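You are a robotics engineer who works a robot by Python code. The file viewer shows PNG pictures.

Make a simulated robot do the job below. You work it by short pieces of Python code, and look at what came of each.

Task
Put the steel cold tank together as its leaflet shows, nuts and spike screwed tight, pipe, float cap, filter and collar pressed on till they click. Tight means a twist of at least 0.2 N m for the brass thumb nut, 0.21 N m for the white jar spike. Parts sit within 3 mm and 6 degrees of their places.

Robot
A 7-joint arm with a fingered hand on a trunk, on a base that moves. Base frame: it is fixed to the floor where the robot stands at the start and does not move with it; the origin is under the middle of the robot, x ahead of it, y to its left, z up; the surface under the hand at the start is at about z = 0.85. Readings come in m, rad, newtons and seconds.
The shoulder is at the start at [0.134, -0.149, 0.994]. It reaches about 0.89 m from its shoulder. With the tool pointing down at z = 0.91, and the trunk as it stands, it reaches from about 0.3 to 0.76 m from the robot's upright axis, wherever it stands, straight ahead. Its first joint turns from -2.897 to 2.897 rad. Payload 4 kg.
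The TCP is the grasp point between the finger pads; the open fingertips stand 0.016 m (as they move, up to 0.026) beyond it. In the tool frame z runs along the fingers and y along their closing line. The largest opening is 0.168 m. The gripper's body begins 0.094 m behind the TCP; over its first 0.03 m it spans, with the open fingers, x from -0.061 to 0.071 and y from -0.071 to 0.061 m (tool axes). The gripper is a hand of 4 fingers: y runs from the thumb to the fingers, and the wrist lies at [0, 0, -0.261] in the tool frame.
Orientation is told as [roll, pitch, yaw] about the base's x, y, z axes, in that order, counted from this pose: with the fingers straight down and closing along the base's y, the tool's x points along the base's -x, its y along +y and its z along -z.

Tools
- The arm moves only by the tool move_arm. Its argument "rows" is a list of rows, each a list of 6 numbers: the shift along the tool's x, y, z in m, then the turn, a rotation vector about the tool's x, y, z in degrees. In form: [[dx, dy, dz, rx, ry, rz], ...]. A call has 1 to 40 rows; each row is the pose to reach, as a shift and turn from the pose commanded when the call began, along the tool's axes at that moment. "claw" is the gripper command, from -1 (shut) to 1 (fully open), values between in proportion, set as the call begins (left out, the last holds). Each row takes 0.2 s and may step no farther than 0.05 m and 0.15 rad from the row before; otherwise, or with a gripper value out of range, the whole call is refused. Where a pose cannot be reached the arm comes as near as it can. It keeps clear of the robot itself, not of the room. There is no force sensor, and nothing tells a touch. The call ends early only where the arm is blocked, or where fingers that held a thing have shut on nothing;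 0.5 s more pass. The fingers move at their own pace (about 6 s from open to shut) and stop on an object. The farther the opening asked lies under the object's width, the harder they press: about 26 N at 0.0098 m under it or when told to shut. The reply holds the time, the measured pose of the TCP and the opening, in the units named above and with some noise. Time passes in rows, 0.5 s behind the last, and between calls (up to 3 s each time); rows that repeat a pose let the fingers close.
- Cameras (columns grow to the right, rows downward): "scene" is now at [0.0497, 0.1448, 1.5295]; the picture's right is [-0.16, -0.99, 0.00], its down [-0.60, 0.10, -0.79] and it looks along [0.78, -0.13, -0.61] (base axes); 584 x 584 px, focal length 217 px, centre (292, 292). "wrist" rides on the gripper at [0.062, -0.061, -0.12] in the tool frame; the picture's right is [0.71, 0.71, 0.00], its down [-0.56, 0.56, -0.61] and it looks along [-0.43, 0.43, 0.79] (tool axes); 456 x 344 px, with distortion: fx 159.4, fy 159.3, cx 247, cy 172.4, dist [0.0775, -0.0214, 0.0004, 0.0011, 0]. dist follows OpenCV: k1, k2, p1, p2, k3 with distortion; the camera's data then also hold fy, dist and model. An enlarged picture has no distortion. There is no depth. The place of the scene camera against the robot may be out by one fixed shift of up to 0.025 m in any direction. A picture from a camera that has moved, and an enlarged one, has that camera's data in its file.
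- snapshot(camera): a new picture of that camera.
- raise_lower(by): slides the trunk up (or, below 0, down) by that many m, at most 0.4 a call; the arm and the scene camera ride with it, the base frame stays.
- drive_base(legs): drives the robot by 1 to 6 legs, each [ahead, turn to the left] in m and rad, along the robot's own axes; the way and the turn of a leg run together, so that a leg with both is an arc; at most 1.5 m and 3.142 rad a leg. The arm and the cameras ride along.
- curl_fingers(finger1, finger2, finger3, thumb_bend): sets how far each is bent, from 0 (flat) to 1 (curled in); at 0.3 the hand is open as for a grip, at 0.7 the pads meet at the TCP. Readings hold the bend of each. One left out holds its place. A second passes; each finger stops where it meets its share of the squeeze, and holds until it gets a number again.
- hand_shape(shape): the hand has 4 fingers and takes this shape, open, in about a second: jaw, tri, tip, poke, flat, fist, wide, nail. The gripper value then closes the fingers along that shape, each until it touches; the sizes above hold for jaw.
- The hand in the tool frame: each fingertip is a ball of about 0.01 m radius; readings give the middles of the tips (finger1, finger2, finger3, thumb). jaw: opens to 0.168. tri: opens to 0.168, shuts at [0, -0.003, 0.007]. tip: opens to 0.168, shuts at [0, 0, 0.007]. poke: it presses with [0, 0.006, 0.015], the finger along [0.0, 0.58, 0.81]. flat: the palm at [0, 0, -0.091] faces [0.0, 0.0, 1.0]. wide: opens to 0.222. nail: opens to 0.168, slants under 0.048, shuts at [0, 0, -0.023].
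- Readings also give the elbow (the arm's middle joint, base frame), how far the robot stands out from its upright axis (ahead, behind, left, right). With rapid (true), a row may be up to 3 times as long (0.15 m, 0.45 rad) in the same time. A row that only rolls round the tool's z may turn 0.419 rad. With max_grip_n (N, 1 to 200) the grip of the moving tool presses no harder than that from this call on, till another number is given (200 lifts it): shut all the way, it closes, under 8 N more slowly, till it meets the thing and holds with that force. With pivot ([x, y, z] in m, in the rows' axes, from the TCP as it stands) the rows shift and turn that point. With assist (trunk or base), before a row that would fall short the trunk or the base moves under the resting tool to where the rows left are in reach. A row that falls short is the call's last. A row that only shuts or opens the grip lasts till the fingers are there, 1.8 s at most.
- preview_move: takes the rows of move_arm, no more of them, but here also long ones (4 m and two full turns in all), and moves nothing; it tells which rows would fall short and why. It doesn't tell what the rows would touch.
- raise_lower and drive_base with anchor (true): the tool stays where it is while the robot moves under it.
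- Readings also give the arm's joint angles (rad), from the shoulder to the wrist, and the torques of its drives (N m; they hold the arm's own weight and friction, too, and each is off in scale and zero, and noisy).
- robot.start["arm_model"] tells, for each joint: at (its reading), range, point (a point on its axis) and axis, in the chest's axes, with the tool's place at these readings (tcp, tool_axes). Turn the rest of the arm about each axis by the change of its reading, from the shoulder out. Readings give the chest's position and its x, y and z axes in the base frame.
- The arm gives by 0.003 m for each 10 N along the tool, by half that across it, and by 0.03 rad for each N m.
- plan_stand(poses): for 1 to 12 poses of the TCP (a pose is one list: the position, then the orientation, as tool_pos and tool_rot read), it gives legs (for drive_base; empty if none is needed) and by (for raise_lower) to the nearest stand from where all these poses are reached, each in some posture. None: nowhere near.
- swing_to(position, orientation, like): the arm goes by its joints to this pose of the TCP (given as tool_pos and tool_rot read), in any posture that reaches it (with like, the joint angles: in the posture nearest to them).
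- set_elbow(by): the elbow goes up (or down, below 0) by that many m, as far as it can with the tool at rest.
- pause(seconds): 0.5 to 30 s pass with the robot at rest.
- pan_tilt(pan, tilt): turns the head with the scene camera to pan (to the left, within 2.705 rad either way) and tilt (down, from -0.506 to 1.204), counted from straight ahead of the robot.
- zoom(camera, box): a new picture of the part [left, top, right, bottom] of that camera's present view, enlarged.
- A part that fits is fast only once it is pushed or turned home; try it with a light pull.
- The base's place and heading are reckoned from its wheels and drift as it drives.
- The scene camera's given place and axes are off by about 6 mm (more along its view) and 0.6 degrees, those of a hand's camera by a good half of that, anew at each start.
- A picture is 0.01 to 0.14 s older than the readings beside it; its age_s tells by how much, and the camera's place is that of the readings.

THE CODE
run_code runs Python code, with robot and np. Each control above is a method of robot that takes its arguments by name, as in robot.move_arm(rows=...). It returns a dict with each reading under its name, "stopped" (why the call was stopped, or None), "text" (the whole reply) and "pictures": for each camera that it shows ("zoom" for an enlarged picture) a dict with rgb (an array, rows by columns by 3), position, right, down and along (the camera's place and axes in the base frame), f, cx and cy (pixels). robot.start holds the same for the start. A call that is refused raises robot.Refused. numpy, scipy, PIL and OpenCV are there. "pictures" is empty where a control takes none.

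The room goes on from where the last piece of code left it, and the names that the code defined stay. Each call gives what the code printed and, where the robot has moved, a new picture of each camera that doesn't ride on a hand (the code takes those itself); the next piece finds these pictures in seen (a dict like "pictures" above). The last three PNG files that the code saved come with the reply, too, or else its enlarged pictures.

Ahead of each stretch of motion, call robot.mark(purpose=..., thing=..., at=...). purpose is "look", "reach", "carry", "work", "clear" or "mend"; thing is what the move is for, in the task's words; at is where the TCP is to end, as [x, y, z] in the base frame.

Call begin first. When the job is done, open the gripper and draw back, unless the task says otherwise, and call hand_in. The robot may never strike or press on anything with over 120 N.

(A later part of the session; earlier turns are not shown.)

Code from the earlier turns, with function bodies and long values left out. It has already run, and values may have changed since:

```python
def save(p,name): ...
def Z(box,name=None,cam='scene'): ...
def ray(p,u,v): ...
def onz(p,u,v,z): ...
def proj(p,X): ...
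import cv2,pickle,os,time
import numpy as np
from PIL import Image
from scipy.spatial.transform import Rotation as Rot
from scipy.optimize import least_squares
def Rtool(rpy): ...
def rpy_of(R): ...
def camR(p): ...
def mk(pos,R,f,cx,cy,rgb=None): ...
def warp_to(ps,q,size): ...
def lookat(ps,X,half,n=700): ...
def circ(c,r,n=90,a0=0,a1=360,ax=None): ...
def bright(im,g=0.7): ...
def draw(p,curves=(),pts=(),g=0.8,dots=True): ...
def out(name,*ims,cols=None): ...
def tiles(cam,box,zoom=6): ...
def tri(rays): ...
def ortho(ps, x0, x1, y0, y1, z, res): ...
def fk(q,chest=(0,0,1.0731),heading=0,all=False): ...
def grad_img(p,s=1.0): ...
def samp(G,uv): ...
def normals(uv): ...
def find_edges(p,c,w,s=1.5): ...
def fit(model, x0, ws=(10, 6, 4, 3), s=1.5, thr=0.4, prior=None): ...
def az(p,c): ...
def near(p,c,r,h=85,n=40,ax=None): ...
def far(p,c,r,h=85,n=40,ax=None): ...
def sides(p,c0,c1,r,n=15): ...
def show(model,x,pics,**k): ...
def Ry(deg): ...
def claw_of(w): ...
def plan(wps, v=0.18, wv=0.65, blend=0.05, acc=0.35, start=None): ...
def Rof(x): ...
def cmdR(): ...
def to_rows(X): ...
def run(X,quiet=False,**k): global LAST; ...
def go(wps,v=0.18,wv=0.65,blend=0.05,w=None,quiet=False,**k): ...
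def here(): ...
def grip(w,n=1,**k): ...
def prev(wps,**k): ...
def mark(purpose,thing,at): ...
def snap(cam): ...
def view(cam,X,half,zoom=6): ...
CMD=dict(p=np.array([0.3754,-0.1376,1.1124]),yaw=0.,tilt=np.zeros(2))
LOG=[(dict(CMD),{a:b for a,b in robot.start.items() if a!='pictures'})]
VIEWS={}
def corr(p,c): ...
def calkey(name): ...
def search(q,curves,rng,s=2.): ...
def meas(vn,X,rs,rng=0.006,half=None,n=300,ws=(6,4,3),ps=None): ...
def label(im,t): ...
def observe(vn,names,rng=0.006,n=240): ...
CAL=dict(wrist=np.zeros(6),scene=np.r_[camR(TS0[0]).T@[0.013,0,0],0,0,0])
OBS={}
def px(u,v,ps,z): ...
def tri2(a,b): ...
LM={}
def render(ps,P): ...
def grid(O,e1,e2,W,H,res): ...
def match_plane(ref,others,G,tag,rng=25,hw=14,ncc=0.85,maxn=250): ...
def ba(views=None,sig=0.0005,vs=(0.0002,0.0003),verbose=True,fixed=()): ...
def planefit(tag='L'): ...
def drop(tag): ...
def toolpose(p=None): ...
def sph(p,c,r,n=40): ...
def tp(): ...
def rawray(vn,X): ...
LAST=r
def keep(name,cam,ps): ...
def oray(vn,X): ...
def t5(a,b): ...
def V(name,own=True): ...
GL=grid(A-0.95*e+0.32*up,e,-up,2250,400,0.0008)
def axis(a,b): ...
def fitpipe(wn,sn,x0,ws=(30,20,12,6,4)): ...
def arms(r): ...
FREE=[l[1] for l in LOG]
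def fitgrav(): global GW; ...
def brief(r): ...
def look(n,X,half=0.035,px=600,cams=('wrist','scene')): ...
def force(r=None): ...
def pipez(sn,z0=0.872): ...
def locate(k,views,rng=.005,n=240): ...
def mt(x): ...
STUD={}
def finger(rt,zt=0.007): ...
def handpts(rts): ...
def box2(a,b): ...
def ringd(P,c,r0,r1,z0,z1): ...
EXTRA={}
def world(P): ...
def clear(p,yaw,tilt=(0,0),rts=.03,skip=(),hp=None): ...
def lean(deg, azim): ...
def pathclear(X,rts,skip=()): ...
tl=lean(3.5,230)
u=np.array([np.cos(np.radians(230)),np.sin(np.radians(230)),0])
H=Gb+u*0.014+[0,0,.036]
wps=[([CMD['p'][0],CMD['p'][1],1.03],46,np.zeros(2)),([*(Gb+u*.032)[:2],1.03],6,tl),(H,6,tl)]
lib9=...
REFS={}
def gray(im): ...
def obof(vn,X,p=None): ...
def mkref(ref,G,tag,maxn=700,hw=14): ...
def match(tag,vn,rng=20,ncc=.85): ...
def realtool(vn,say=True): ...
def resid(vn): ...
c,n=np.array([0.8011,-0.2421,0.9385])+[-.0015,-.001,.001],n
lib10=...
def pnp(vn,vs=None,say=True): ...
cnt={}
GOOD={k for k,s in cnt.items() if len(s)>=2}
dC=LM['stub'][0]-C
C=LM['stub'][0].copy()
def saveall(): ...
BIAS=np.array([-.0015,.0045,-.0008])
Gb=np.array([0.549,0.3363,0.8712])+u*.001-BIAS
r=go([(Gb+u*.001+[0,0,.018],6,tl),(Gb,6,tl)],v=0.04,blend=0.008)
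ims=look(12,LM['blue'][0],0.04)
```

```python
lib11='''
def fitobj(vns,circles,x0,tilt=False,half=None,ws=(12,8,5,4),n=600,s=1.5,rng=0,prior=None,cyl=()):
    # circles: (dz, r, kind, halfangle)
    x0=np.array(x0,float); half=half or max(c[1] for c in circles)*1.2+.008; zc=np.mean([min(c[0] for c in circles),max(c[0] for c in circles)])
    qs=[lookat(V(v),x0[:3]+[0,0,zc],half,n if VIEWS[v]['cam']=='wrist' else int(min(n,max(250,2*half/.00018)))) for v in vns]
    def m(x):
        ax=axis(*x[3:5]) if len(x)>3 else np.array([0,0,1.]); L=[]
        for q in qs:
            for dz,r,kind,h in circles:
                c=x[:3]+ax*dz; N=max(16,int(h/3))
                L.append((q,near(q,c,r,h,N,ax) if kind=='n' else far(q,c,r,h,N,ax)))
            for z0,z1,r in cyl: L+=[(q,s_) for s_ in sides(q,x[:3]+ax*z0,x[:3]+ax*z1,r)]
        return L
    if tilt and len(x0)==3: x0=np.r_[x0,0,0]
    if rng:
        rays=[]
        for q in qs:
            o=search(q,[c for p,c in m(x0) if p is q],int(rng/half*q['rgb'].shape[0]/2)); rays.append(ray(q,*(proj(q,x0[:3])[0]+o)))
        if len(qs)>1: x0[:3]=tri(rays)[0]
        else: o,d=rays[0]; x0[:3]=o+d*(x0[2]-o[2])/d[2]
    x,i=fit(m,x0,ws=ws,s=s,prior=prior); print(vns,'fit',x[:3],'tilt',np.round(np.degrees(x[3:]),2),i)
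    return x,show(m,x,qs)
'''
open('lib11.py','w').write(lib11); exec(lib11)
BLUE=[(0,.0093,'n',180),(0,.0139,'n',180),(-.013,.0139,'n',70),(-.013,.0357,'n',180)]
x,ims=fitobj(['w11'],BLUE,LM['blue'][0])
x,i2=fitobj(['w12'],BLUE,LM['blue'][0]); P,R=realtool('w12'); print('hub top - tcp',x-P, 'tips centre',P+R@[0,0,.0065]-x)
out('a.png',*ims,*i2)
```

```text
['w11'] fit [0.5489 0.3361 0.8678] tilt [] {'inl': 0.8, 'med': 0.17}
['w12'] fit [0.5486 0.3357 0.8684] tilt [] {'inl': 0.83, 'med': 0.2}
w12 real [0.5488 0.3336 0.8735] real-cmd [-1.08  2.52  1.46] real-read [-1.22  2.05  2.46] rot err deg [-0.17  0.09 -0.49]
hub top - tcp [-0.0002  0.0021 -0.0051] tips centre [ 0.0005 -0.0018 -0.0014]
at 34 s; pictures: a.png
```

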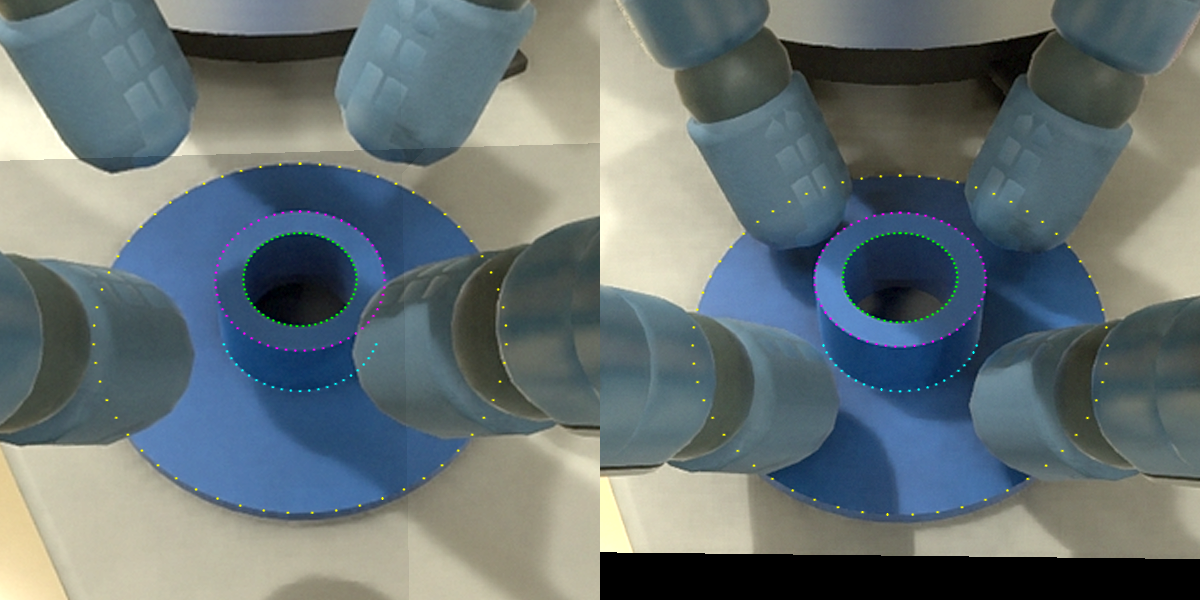

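```python
tl2=lean(2,230); print(clear(P-[0,0,.0025],6,tl2,rts=.026))
r=go([(Gb-[0,0,.0015],6,tl2)],v=0.02,wv=.1,w=0.034)
r=grip(0.0,max_grip_n=8)
ims=look(13,LM['blue'][0],0.04)
x,i2=fitobj(['w13'],BLUE,LM['blue'][0],tilt=True,rng=.005); P,R=realtool('w13'); print('in tool',R.T@(x[:3]-P),np.degrees(R.T@axis(*x[3:])))
out('a.png',i2[0],ims[1])
```

```text
(4.9, 'wall', 'palm')
t 34.7 stop None cmd [0.5499 0.331  0.8705] 6.0 err mm [-0.8  0.8 -0.9] rot [ 1.2  -1.09  5.5 ] gap 0.0365 Fup [ 3.5 -1.7]
  q [0.953, -1.004, 0.01, 2.47, -0.017, 0.635, -1.241] tq [-0.17, -0.15, -6.66, -5.0, 0.13, 0.04, 0.15] chest [0.1285, 0.2965, 1.0726]
t 35.4 stop None cmd [0.5499 0.331  0.8705] 6.0 err mm [-0.8  0.9 -0.8] rot [ 1.2 -1.2  5.5] gap 0.0361 Fup [ 2.2 -0.1]
  q [0.953, -1.004, 0.01, 2.47, -0.017, 0.635, -1.239] tq [0.02, -0.04, -6.99, -4.65, 0.06, 0.0, 0.11] chest [0.1283, 0.2963, 1.0726]
  tips [[0.0213, -0.0003, 0.0043], [0.0001, 0.0205, 0.0037], [-0.0208, 0.0005, 0.0041], [-0.0001, -0.0225, 0.0033]] [0.65, 0.66, 0.65, 0.62]
['w13'] fit [0.5469 0.3301 0.8677] tilt [-0.37 -0.06] {'inl': 0.63, 'med': 0.2}
w13 real [0.5478 0.3313 0.8714] real-cmd [-2.02  0.31  0.9 ] real-read [-1.26 -0.55  1.7 ] rot err deg [-0.14  0.24 -0.48]
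in tool [ 0.0012 -0.0012  0.0037] [ -0.813    1.2504 -57.2764]
at 35 s; pictures: scene, a.png
```

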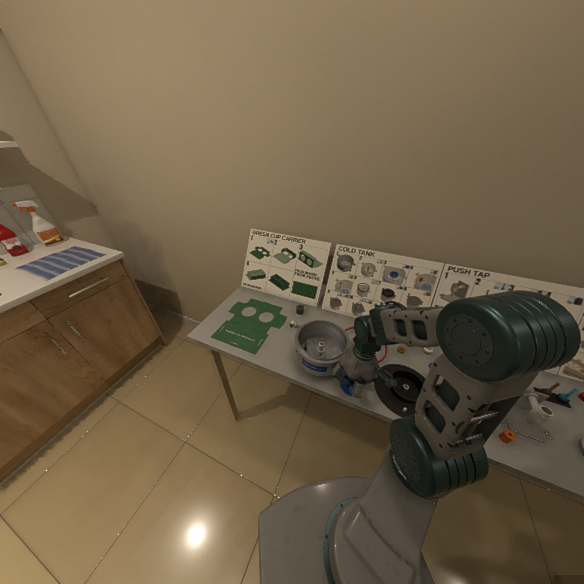

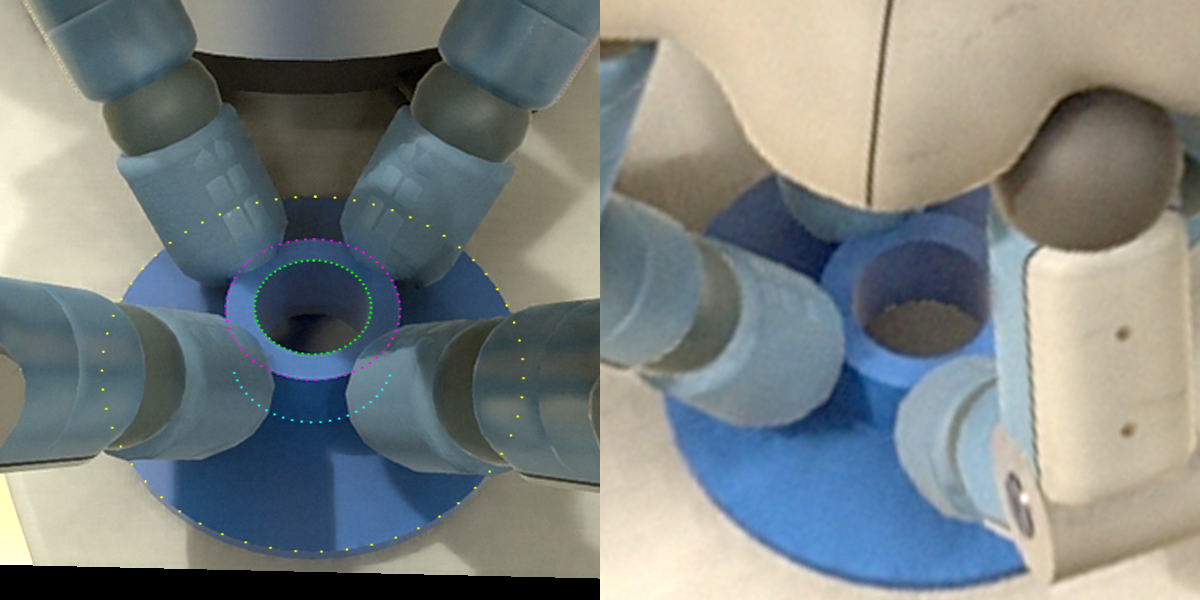

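```python
mark('carry','blue baffle',[C[0],C[1],0.925])
r=go([(Gb+u*.008+[0,0,.025],6,tl2)],v=0.04); print(r['fingertips'])
P,R=toolpose()
ims=look(14,P,0.04)
x,i2=fitobj(['w14'],BLUE,P+R@[.0012,-.0012,.0037],tilt=True,rng=.005); print('in tool',R.T@(x[:3]-P),np.degrees(R.T@axis(*x[3:])))
out('a.png',i2[0],ims[1])
```

```text
t 36.8 stop None cmd [0.5447 0.3249 0.897 ] 6.0 err mm [-1.5 -0.2 -0.7] rot [ 1.32 -1.32  5.5 ] gap 0.0355 Fup [ 2.3 -0.5]
  q [1.126, -1.213, -0.007, 2.37, -0.017, 0.75, -1.203] tq [-0.06, 0.4, -7.0, -5.26, -0.04, -0.05, 0.1] chest [0.1283, 0.2961, 1.0726]
[[0.0213, -0.0003, 0.0043], [0.0001, 0.0205, 0.0037], [-0.0208, 0.0005, 0.0041], [-0.0001, -0.0225, 0.0033]]
['w14'] fit [0.5431 0.3241 0.8929] tilt [0.04 0.97] {'inl': 0.62, 'med': 0.3}
in tool [ 0.0012 -0.0012  0.0038] [ -1.3629   2.1553 -57.239 ]
at 37 s; pictures: scene, a.png
```

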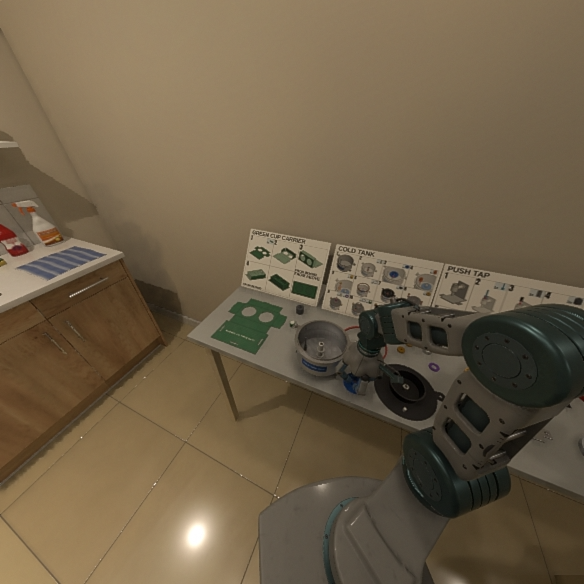

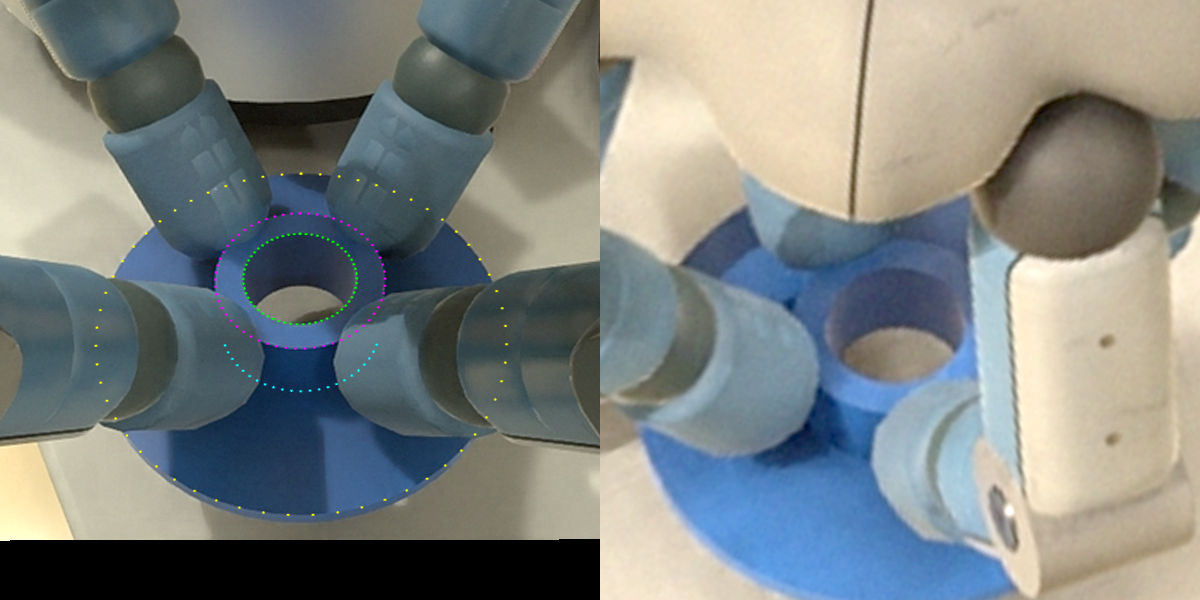

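```python
def pose_for(pt,ax,target,yaw):
    a=Ry(yaw)@ax; v=np.cross(a,[0,0,1.]); tl=v[:2]/max(np.linalg.norm(v),1e-12)*np.arcsin(np.linalg.norm(v))
    R=Rof(np.r_[0,0,0,np.radians(yaw),tl]); return np.array(target)-R@pt,tl
pt,ax=R.T@(x[:3]-P),R.T@axis(*x[3:])
BIAS=np.array([-.0009,.0025,-.0007])
T,tl=pose_for(pt,ax,[C[0],C[1],0.933+.016+.007],46); T=T-BIAS; print(T,np.degrees(tl))
r=go([([*(Gb+u*.022)[:2],1.03],6,tl2),([*T[:2],1.03],46,tl),(T,46,tl)],v=0.11,blend=0.04); FREE.append(LOG[-1][1]); print(r['fingertips'])
def full(n,lms=('rim',),box=[285,300,365,385],leaf=True,zoom=3.5,slms=('rim',)):
    w,s='w%s'%n,'s%s'%n
    keep(w,'wrist',tiles('wrist',[0,0,456,344],zoom)); keep(s,'scene',tiles('scene',box)); CAL[('view',s)]=CAL[('view','s6')]
    p=VIEWS[w]['ps'][0]; P,R=toolpose(p); CAL[('view',w)]=np.r_[camR(p).T@(np.array(LAST['tool_pos'])+[-.001,.002,0]-P),0,0,0]
    if leaf: print('leaflet',match('L',w))
    ims=observe(w,lms,.003,n=700); pnp(w,say=False); ims=observe(w,lms,.001,n=700); pnp(w)
    if slms: ims+=observe(s,slms,.001,n=700); pnp(s)
    return ims
ims=full(15)
x,i2=fitobj(['w15','s15'],BLUE,[C[0],C[1],0.956],tilt=True,rng=.004); print('off',x[:3]-C)
x1,_=fitobj(['w15'],BLUE,x,tilt=True); print('off',x1[:3]-C)
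out('a.png',*ims); out('b.png',*i2)
```

```text
[0.6342 0.4436 0.9606] [2.4784 0.6038]
t 40.7 stop None cmd [0.6342 0.4436 0.9606] 46.0 err mm [-1.3 -0.5  0.3] rot [ 2.12 -1.26 45.61] gap 0.035 Fup [-0.2  0.4]
  q [0.885, -1.072, 0.23, 1.817, -0.087, 1.08, -1.738] tq [0.2, -0.25, -11.23, -6.03, 0.09, -0.09, 0.12] chest [0.1283, 0.2963, 1.0726]
[[0.0213, -0.0003, 0.0043], [0.0001, 0.0205, 0.0037], [-0.0208, 0.0005, 0.0041], [0.0, -0.0216, 0.0055]]
leaflet 12
w15 resid mm {'rim': 0.02}
w15 real [0.6326 0.4451 0.9606] real-cmd [-1.57  1.49 -0.03] real-read [-0.27  1.96 -0.32] rot err deg [-0.18  0.07 -0.39]
s15 resid mm {'rim': 0.01}
['w15', 's15'] fit [0.6325 0.4436 0.9565] tilt [ 0.85 -0.71] {'inl': 0.56, 'med': 0.3}
off [-0.0008 -0.001   0.0711]
['w15'] fit [0.6325 0.4435 0.9567] tilt [ 1.09 -0.69] {'inl': 0.62, 'med': 0.21}
off [-0.0008 -0.0011  0.0713]
at 41 s; pictures: scene, a.png, b.png
```

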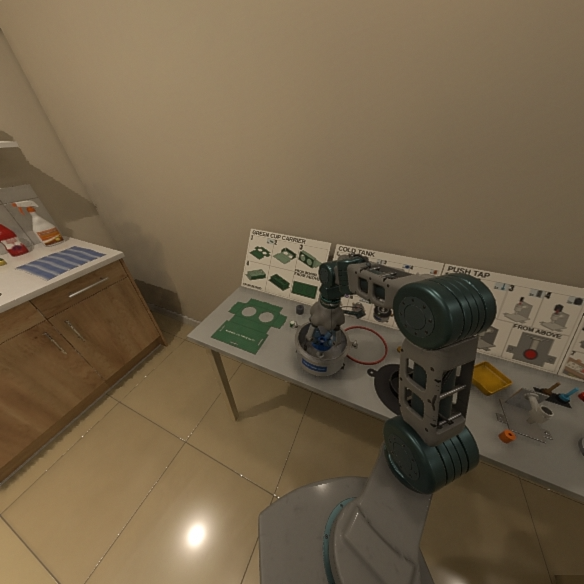

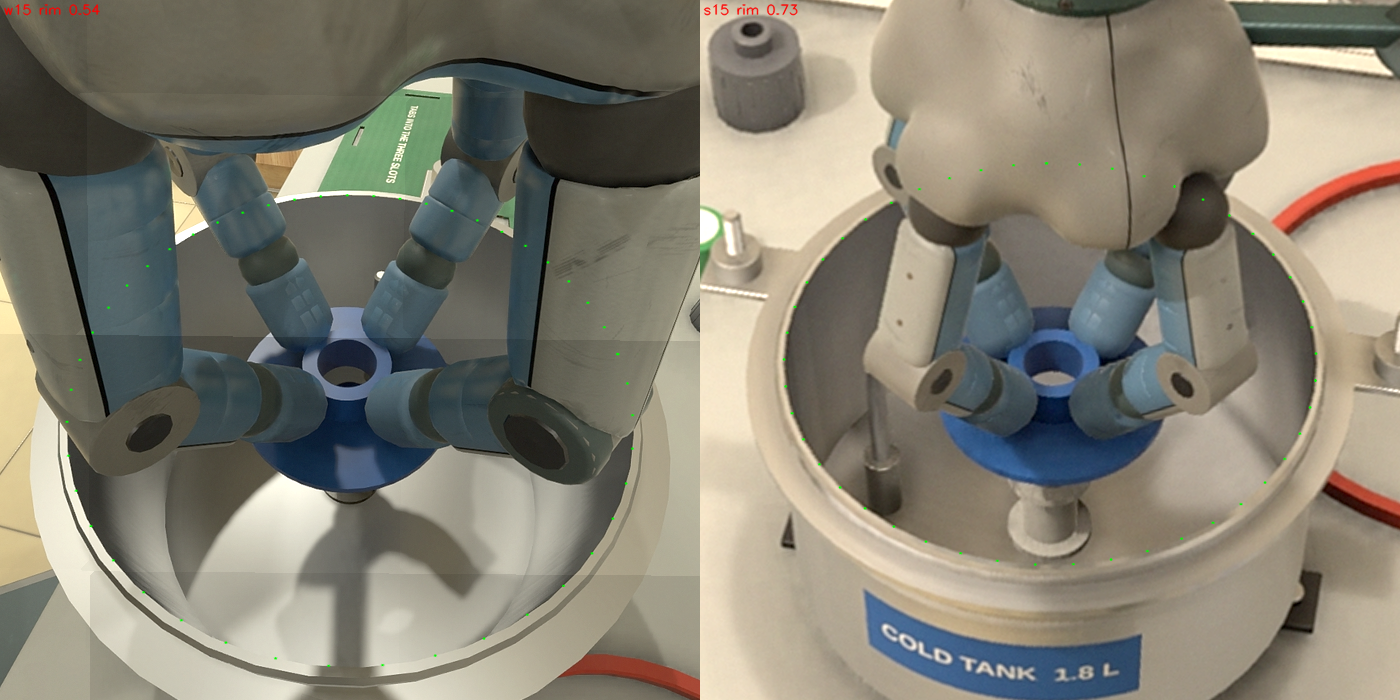

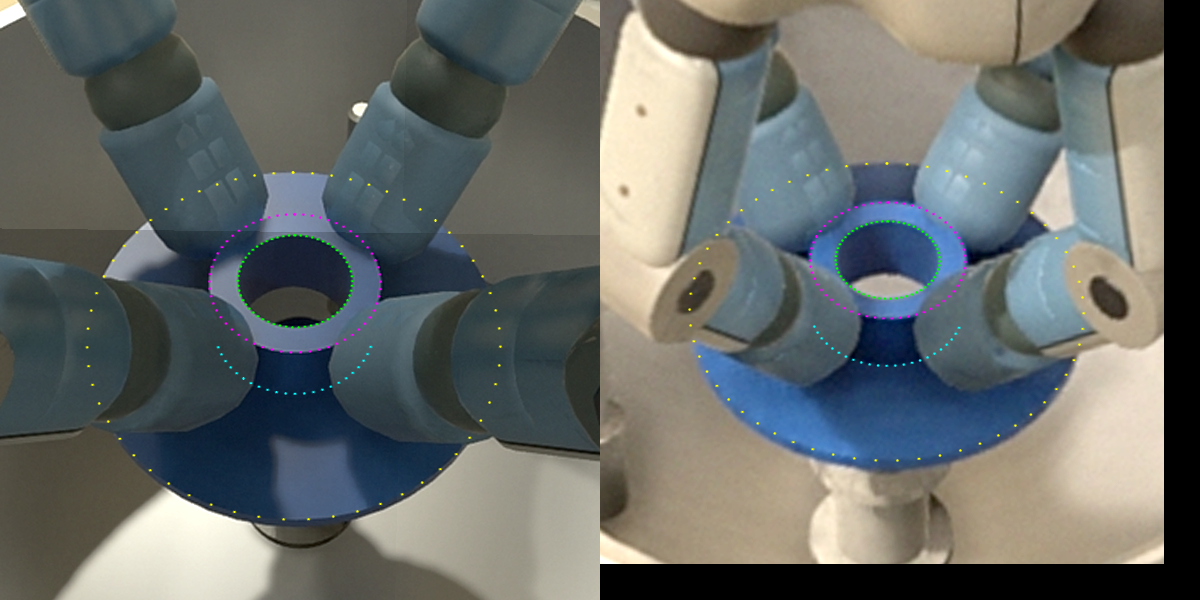

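```python
tl=tl+np.radians([-.7,-.9]); T=T+[.0009,.0010,0]
mark('carry','blue baffle',T-[0,0,.036])
r=go([(T-[0,0,.003],46,tl),(T-[0,0,.0125],46,tl)],v=0.015,blend=.002)
if force().mean()<4:
    r=go([(T-[0,0,.0358],46,tl)],v=0.03)
print(r['fingertips'])
ims=look(16,[C[0],C[1],0.92],0.05); out('a.png',*ims)
x,i2=fitobj(['s16'],BLUE[1:],[C[0],C[1],0.921],prior=[1e-5,1,1])
```

```text
t 42.2 stop None cmd [0.6351 0.4446 0.9481] 46.0 err mm [ 0.8 -0.9 -1.1] rot [ 1.38 -1.43 45.61] gap 0.035 Fup [-0.2 -1.3]
  q [0.883, -1.084, 0.248, 1.841, -0.058, 1.033, -1.751] tq [-0.39, 0.1, -11.38, -6.4, 0.13, 0.03, 0.11] chest [0.1284, 0.2964, 1.0726]
t 43.7 stop None cmd [0.6351 0.4446 0.9248] 46.0 err mm [ 0.1 -0.7 -1.2] rot [ 1.38 -1.32 45.61] gap 0.0349 Fup [-0.6 -2.1]
  q [0.887, -1.086, 0.29, 1.873, -0.052, 0.962, -1.759] tq [0.16, 0.39, -11.9, -6.39, 0.35, -0.57, 0.12] chest [0.1281, 0.2963, 1.0727]
[[0.0224, -0.0003, 0.0044], [0.0005, 0.0212, 0.0038], [-0.0208, 0.0005, 0.0041], [0.0, -0.0216, 0.0055]]
['s16'] fit [0.6333 0.4445 0.9215] tilt [] {'inl': 0.31, 'med': 0.96}
at 44 s; pictures: scene, a.png
```

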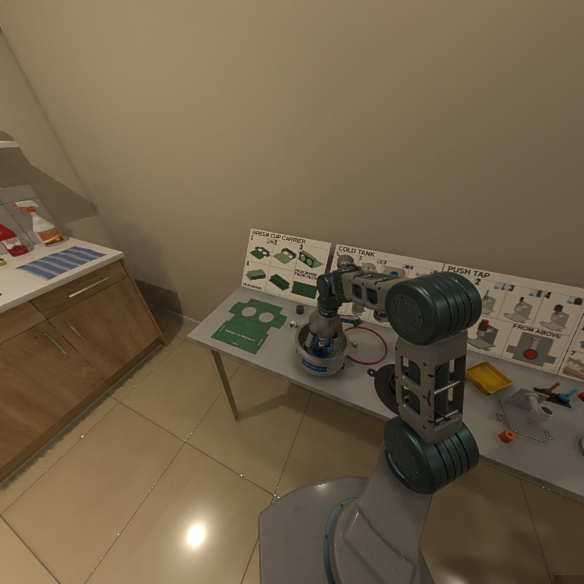

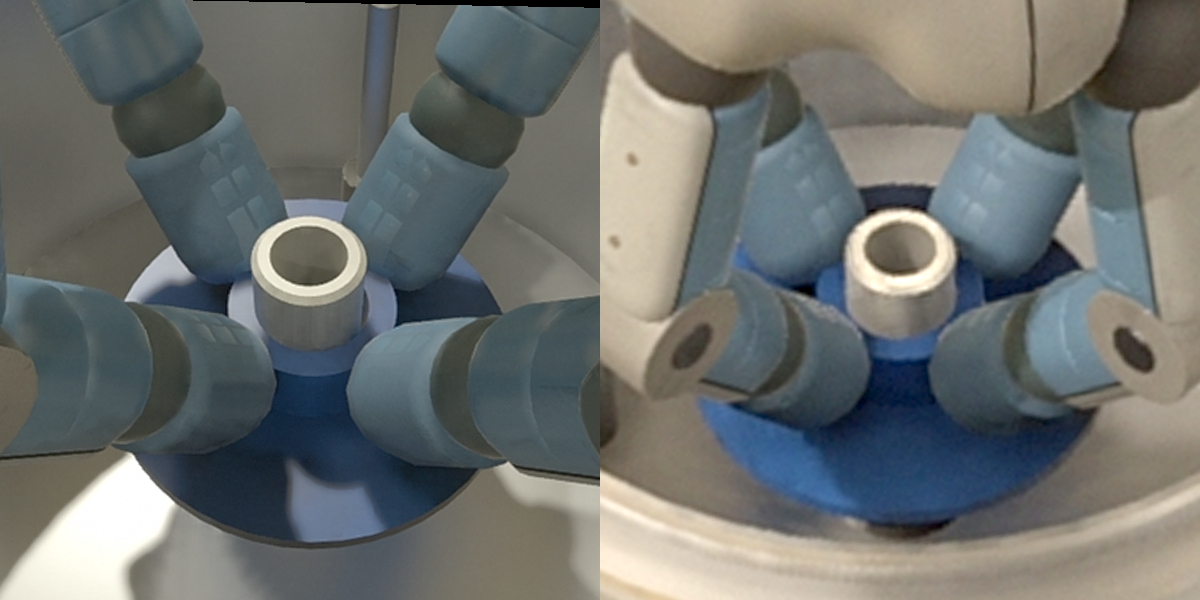

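```python
r=go([(T-[0.0005,0,.0383],46,tl)],v=0.015)
ims=look(17,[C[0],C[1],0.92],0.05)
x,i2=fitobj(['s17'],BLUE[1:],[C[0],C[1],0.921],prior=[1e-5,1,1])
out('a.png',bright(ortho(V('s1'),0.28,1.0,-0.75,0.75,0.851,0.001)))
out('b.png',*[bright(ortho(V(v),0.62,0.95,0.25,0.68,0.851,0.0006)) for v in('w5','w6','w15','s11')],cols=2)
```

```text
t 44.6 stop None cmd [0.6346 0.4446 0.9223] 46.0 err mm [1.1 0.  0.2] rot [ 1.38 -1.49 45.44] gap 0.0356 Fup [3.3 2.6]
  q [0.887, -1.087, 0.29, 1.876, -0.051, 0.955, -1.758] tq [0.03, 0.09, -10.47, -5.14, 0.16, -0.2, 0.12] chest [0.128, 0.2962, 1.0727]
['s17'] fit [0.6333 0.4447 0.921 ] tilt [] {'inl': 0.28, 'med': 0.75}
at 45 s; pictures: scene, a.png, b.png
```

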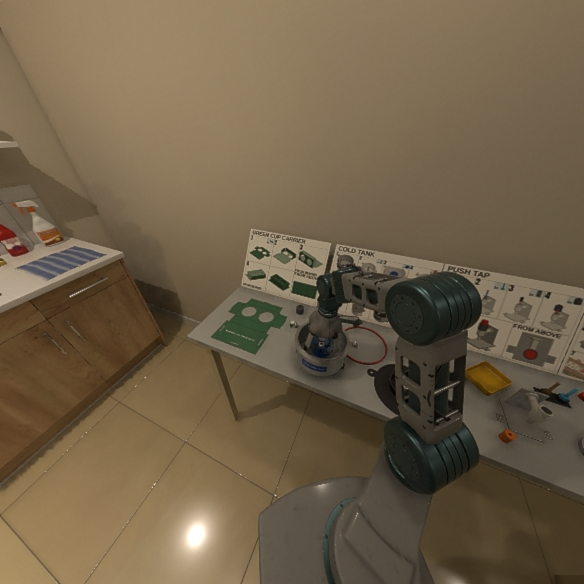

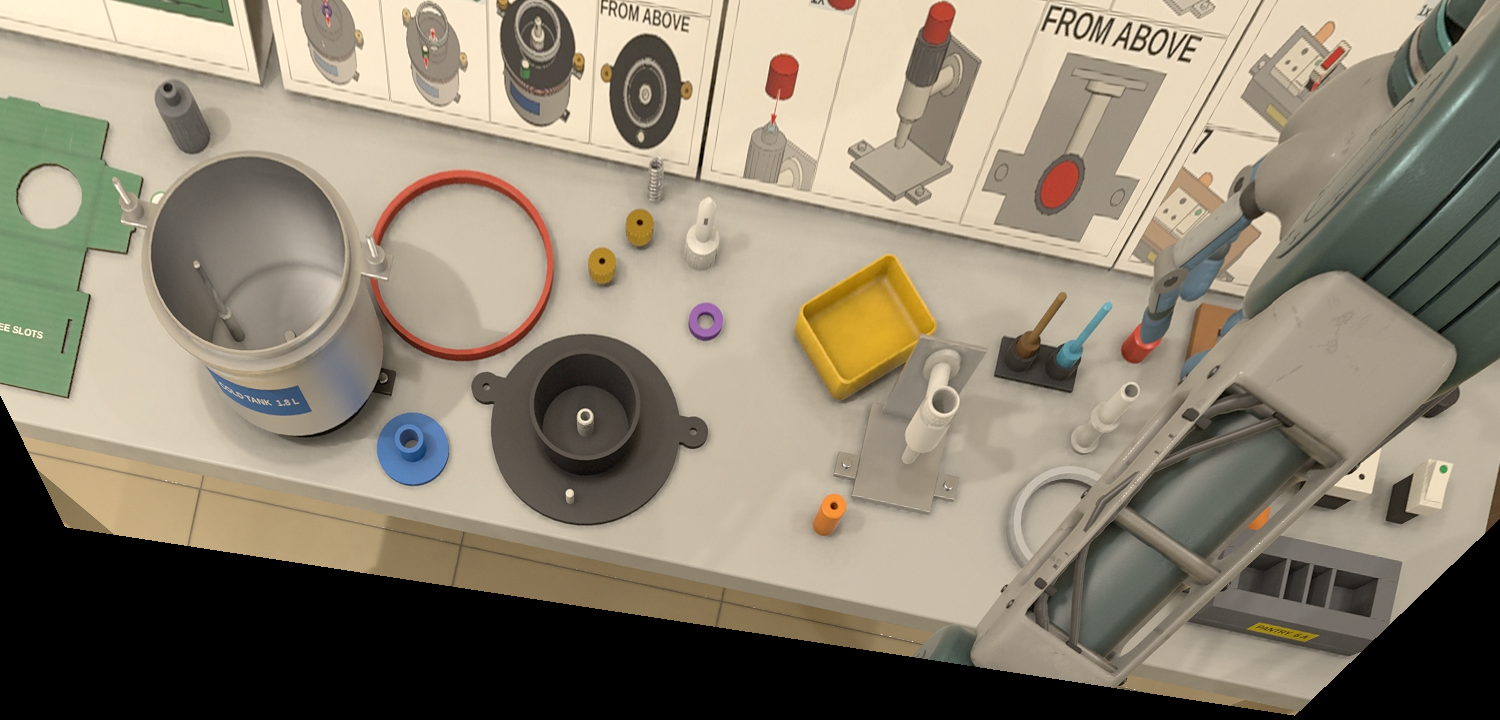

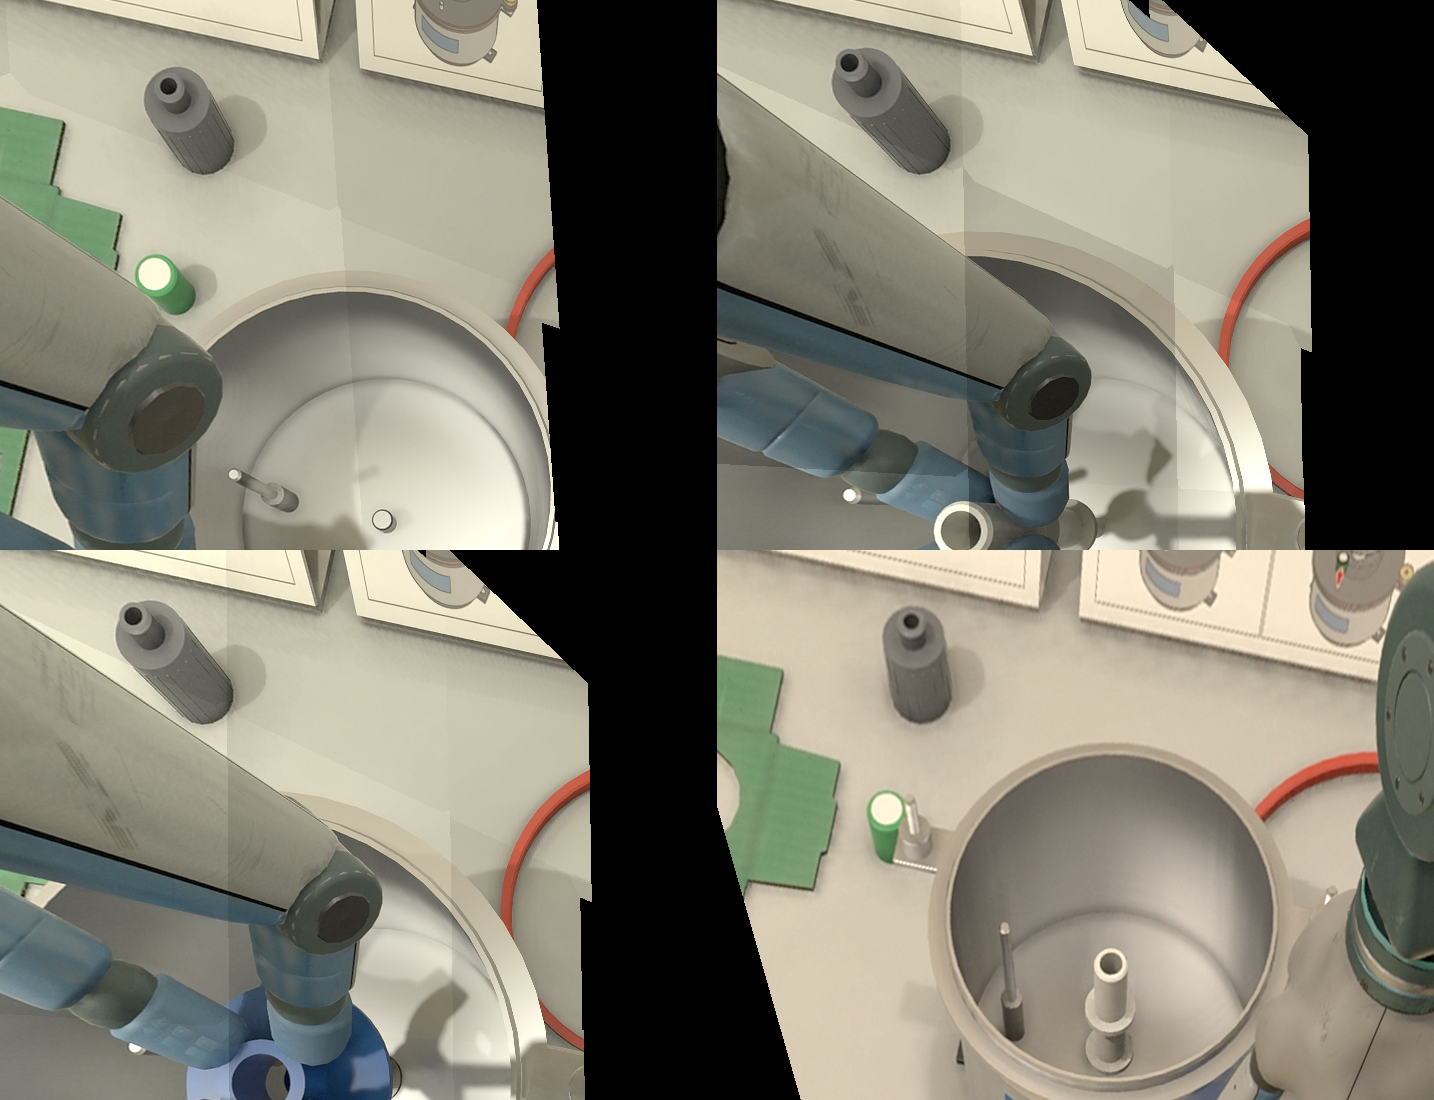

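```python
X,e_=tri([oray('s1',[.598,-.193,.851]),oray('w0',[.593,-.131,.851])]); print(X,e_)
LM['tap']=(X,[.0125,.0095]); ims=locate('tap',['s1','w0','s5'],.006); out('a.png',*ims)
mark('clear','blue baffle',[C[0],C[1],1.03])
r=grip(0.042,max_grip_n=200)
r=go([([*CMD['p'][:2],1.02],46,np.zeros(2)),([0.60,0.35,1.035],40,np.zeros(2))],v=0.15,blend=0.04); FREE.append(LOG[-1][1])
def other(r):
    global LAST
    LAST=r; LOG.append((dict(CMD),{a:b for a,b in r.items() if a!='pictures'})); brief(r); print('  tips',r['fingertips'],r['bend']); return r
mark('reach','orange float',LM['float'][0])
r=other(robot.hand_shape(shape='tip'))
print(LM['float'])
```

```text
[ 0.5229 -0.1453  0.945 ] [0.00020077029537361206, 0.0002007702953734504]
tap [ 0.5212 -0.1445  0.9467] [0.56 0.35 0.71] [array([12.6 ,  8.84]), array([12.66,  9.53]), array([12.65,  9.61])]
t 45.7 stop None cmd [0.6346 0.4446 0.9223] 46.0 err mm [ 0.2 -0.5  0.2] rot [ 1.32 -1.43 45.49] gap 0.0411 Fup [1.7 1.6]
  q [0.887, -1.089, 0.291, 1.878, -0.049, 0.953, -1.758] tq [0.0, 0.02, -11.07, -5.4, 0.15, 0.08, 0.11] chest [0.1282, 0.2963, 1.0726]
  tips [[0.0243, 0.0004, 0.0044], [-0.0001, 0.0234, 0.004], [-0.0236, 0.0008, 0.0042], [0.0001, -0.0251, 0.004]] [0.64, 0.64, 0.64, 0.61]
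t 48.0 stop None cmd [0.6   0.35  1.035] 40.0 err mm [-1.4  1.1 -1.9] rot [-0.06  0.06 39.82] gap 0.0416 Fup [-1.3 -0. ]
  q [1.054, -1.147, -0.009, 1.854, 0.01, 1.297, -1.819] tq [-0.42, -0.52, -8.81, -6.47, 0.16, 0.12, 0.11] chest [0.1283, 0.2962, 1.0754]
t 48.9 stop None cmd [0.6   0.35  1.035] 40.0 err mm [-1.5  1.6 -1.8] rot [-0.17  0.06 39.82] gap 0.1673 Fup [-0.7 -0.1]
  q [1.052, -1.147, -0.009, 1.854, 0.012, 1.297, -1.819] tq [0.02, -0.08, -8.61, -6.51, 0.11, -0.01, 0.11] chest [0.1282, 0.2963, 1.0754]
  tips [[0.1209, 0.0, -0.0085], [0.0002, 0.0915, 0.0067], [-0.1206, 0.0, -0.0101], [-0.0003, -0.093, 0.0073]] [0.08, 0.31, 0.08, 0.3]
(array([ 0.4747, -0.0739,  0.881 ]), [0.012, 0.004])
at 49 s; pictures: scene, a.png
```

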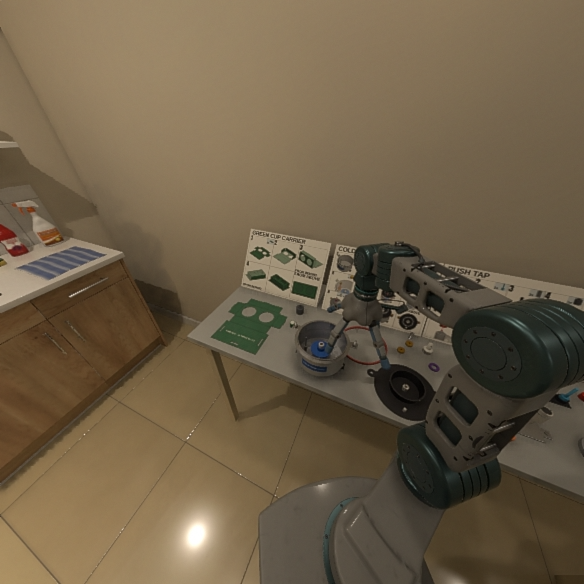

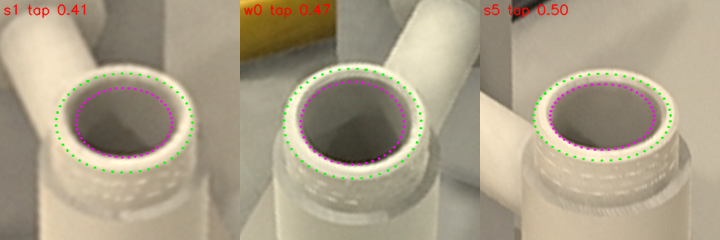

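```python
keep('s18','scene',tiles('scene',[285,300,460,400])); CAL[('view','s18')]=CAL[('view','s6')]
keep('w18','wrist',tiles('wrist',[0,0,456,344],3.5))
x,i2=fitobj(['s18'],BLUE[1:],[C[0],C[1],0.921],prior=[1e-5,1,1])
out('a.png',i2[0],bright(lookat(V('s18'),[C[0],C[1],.92],0.12,600)['rgb']))
out('b.png',bright(ortho(V('w18'),0.45,0.95,0.0,0.8,0.851,0.0007)))
TAP=LM['tap'][0]
EXTRA['tap']=lambda P:ringd(P,TAP,-1,.016,.87,.948)
def plate(P):
    d=P[:,:2]-TAP[:2]; a=d@[.975,-.221]; b=d@[.221,.975]
    return box2(box2(abs(a-.052)-.004,abs(b)-.04),P[:,2]-.955)
EXTRA['plate']=plate
def TIP(r): return [(.121,-.009),r,(.121,-.009),r]
F=LM['float'][0]
for yaw in(-10,0,10,20,30): print(yaw,clear(F,yaw,rts=TIP(.031)),clear(F+[0,0,.03],yaw,rts=TIP(.031)))
prev([([*F[:2],1.0],5),(F,5)])
```

```text
['s18'] fit [0.6333 0.4445 0.9208] tilt [] {'inl': 0.62, 'med': 0.61}
-10 (13.5, 'plate', 'dist2') (13.5, 'plate', 'dist2')
0 (18.5, 'tap', 'knuckle3') (18.9, 'tap', 'knuckle3')
10 (7.0, 'tap', 'knuckle3') (8.4, 'tap', 'knuckle3')
20 (-1.5, 'tap', 'knuckle3') (2.0, 'tap', 'knuckle3')
30 (-3.0, 'tap', 'prox3') (0.8, 'tap', 'prox3')
every row is in reach
fingertips at the last pose, as now bent (base frame): [[0.352, -0.083, 0.889], [0.464, 0.018, 0.873], [0.592, -0.063, 0.89], [0.479, -0.165, 0.873]]
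at 49 s; pictures: scene, a.png, b.png
```

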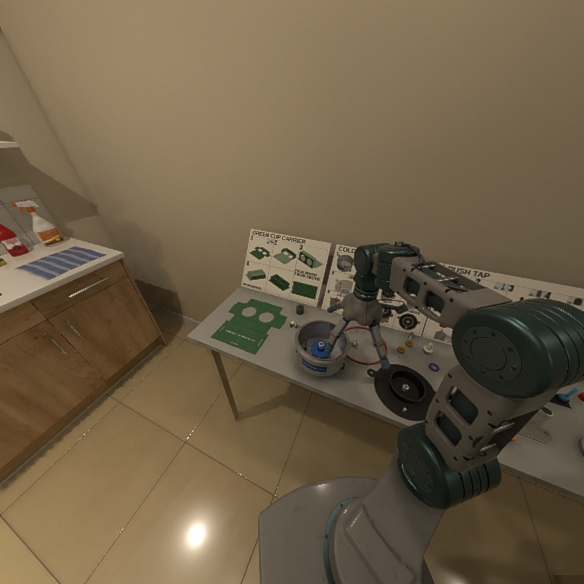

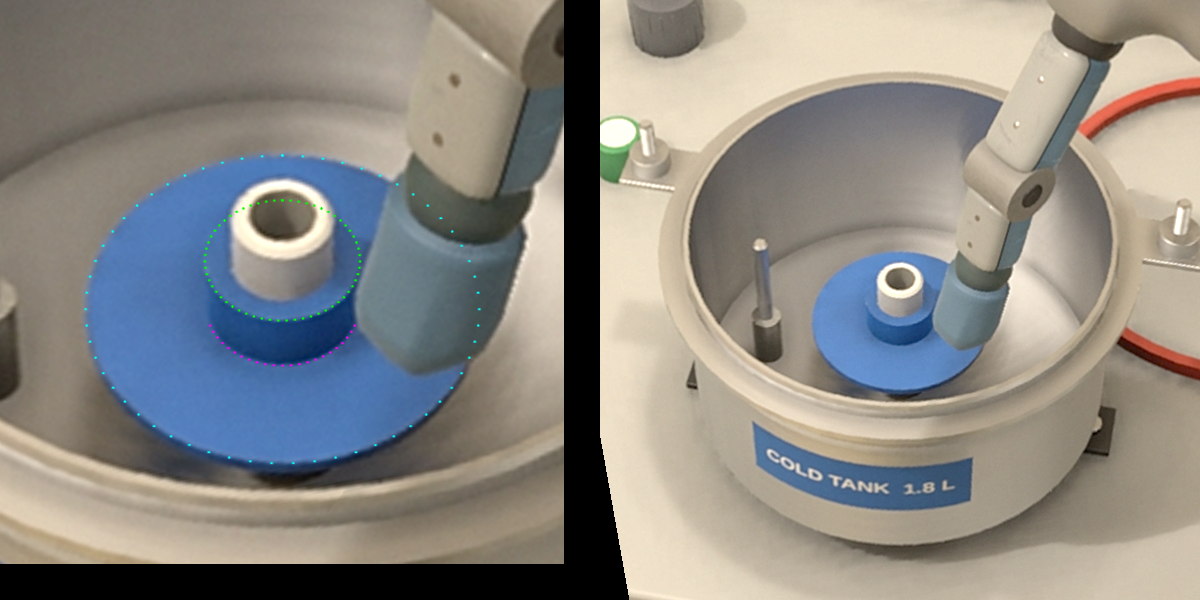

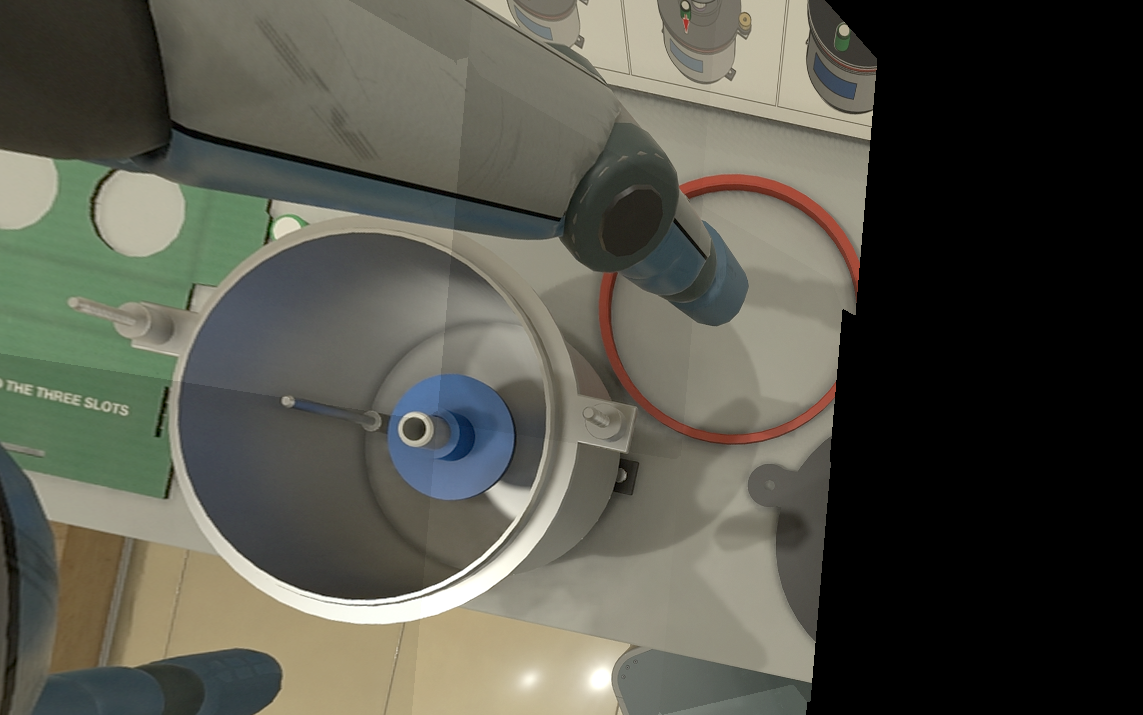

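```python
BIAS=np.array([-.0015,.002,-.001])
Gf=F-BIAS
mark('reach','orange float',Gf)
r=go([([*Gf[:2],1.03],0),(Gf+[0,0,.04],0)],v=0.11,blend=0.06,w=0.042); FREE.append(LOG[-1][1]); print(r['fingertips'])
ims=full(19,lms=('float','tap'),slms=(),box=[470,380,570,470])
out('a.png',*[cv2.resize(i,None,fx=.5,fy=.5) for i in ims],bright(lookat(V('s19'),F,0.1,350)['rgb']))
Image.fromarray(snap('wrist')['rgb']).resize((912,688),Image.LANCZOS).save('b.png')
out('c.png',bright(lookat(V('w19'),F,0.04,700)['rgb']))
```

```text
t 54.5 stop None cmd [ 0.4762 -0.0759  0.922 ] 0.0 err mm [-4.4  1.8 -0.4] rot [ 0.23  0.17 -0.23] gap 0.0421 Fup [-0.1  0.9]
  q [1.78, -0.695, 0.229, 1.967, -0.003, 0.949, -2.281] tq [-0.28, -0.45, -10.93, -5.5, 0.19, -0.07, 0.15] chest [0.1277, 0.296, 1.0728]
[[0.1236, 0.0002, -0.0126], [0.0003, 0.0299, 0.0075], [-0.1244, -0.0002, -0.013], [0.0006, -0.0316, 0.0061]]
leaflet 7
w19 resid mm {'float': 0.57, 'tap': 0.59}
w19 real [ 0.4706 -0.068   0.9218] real-cmd [-5.62  7.85 -0.15] real-read [-1.18  6.08  0.23] rot err deg [ 0.24  0.2  -0.33]
at 54 s; pictures: scene, a.png, b.png, c.png
```

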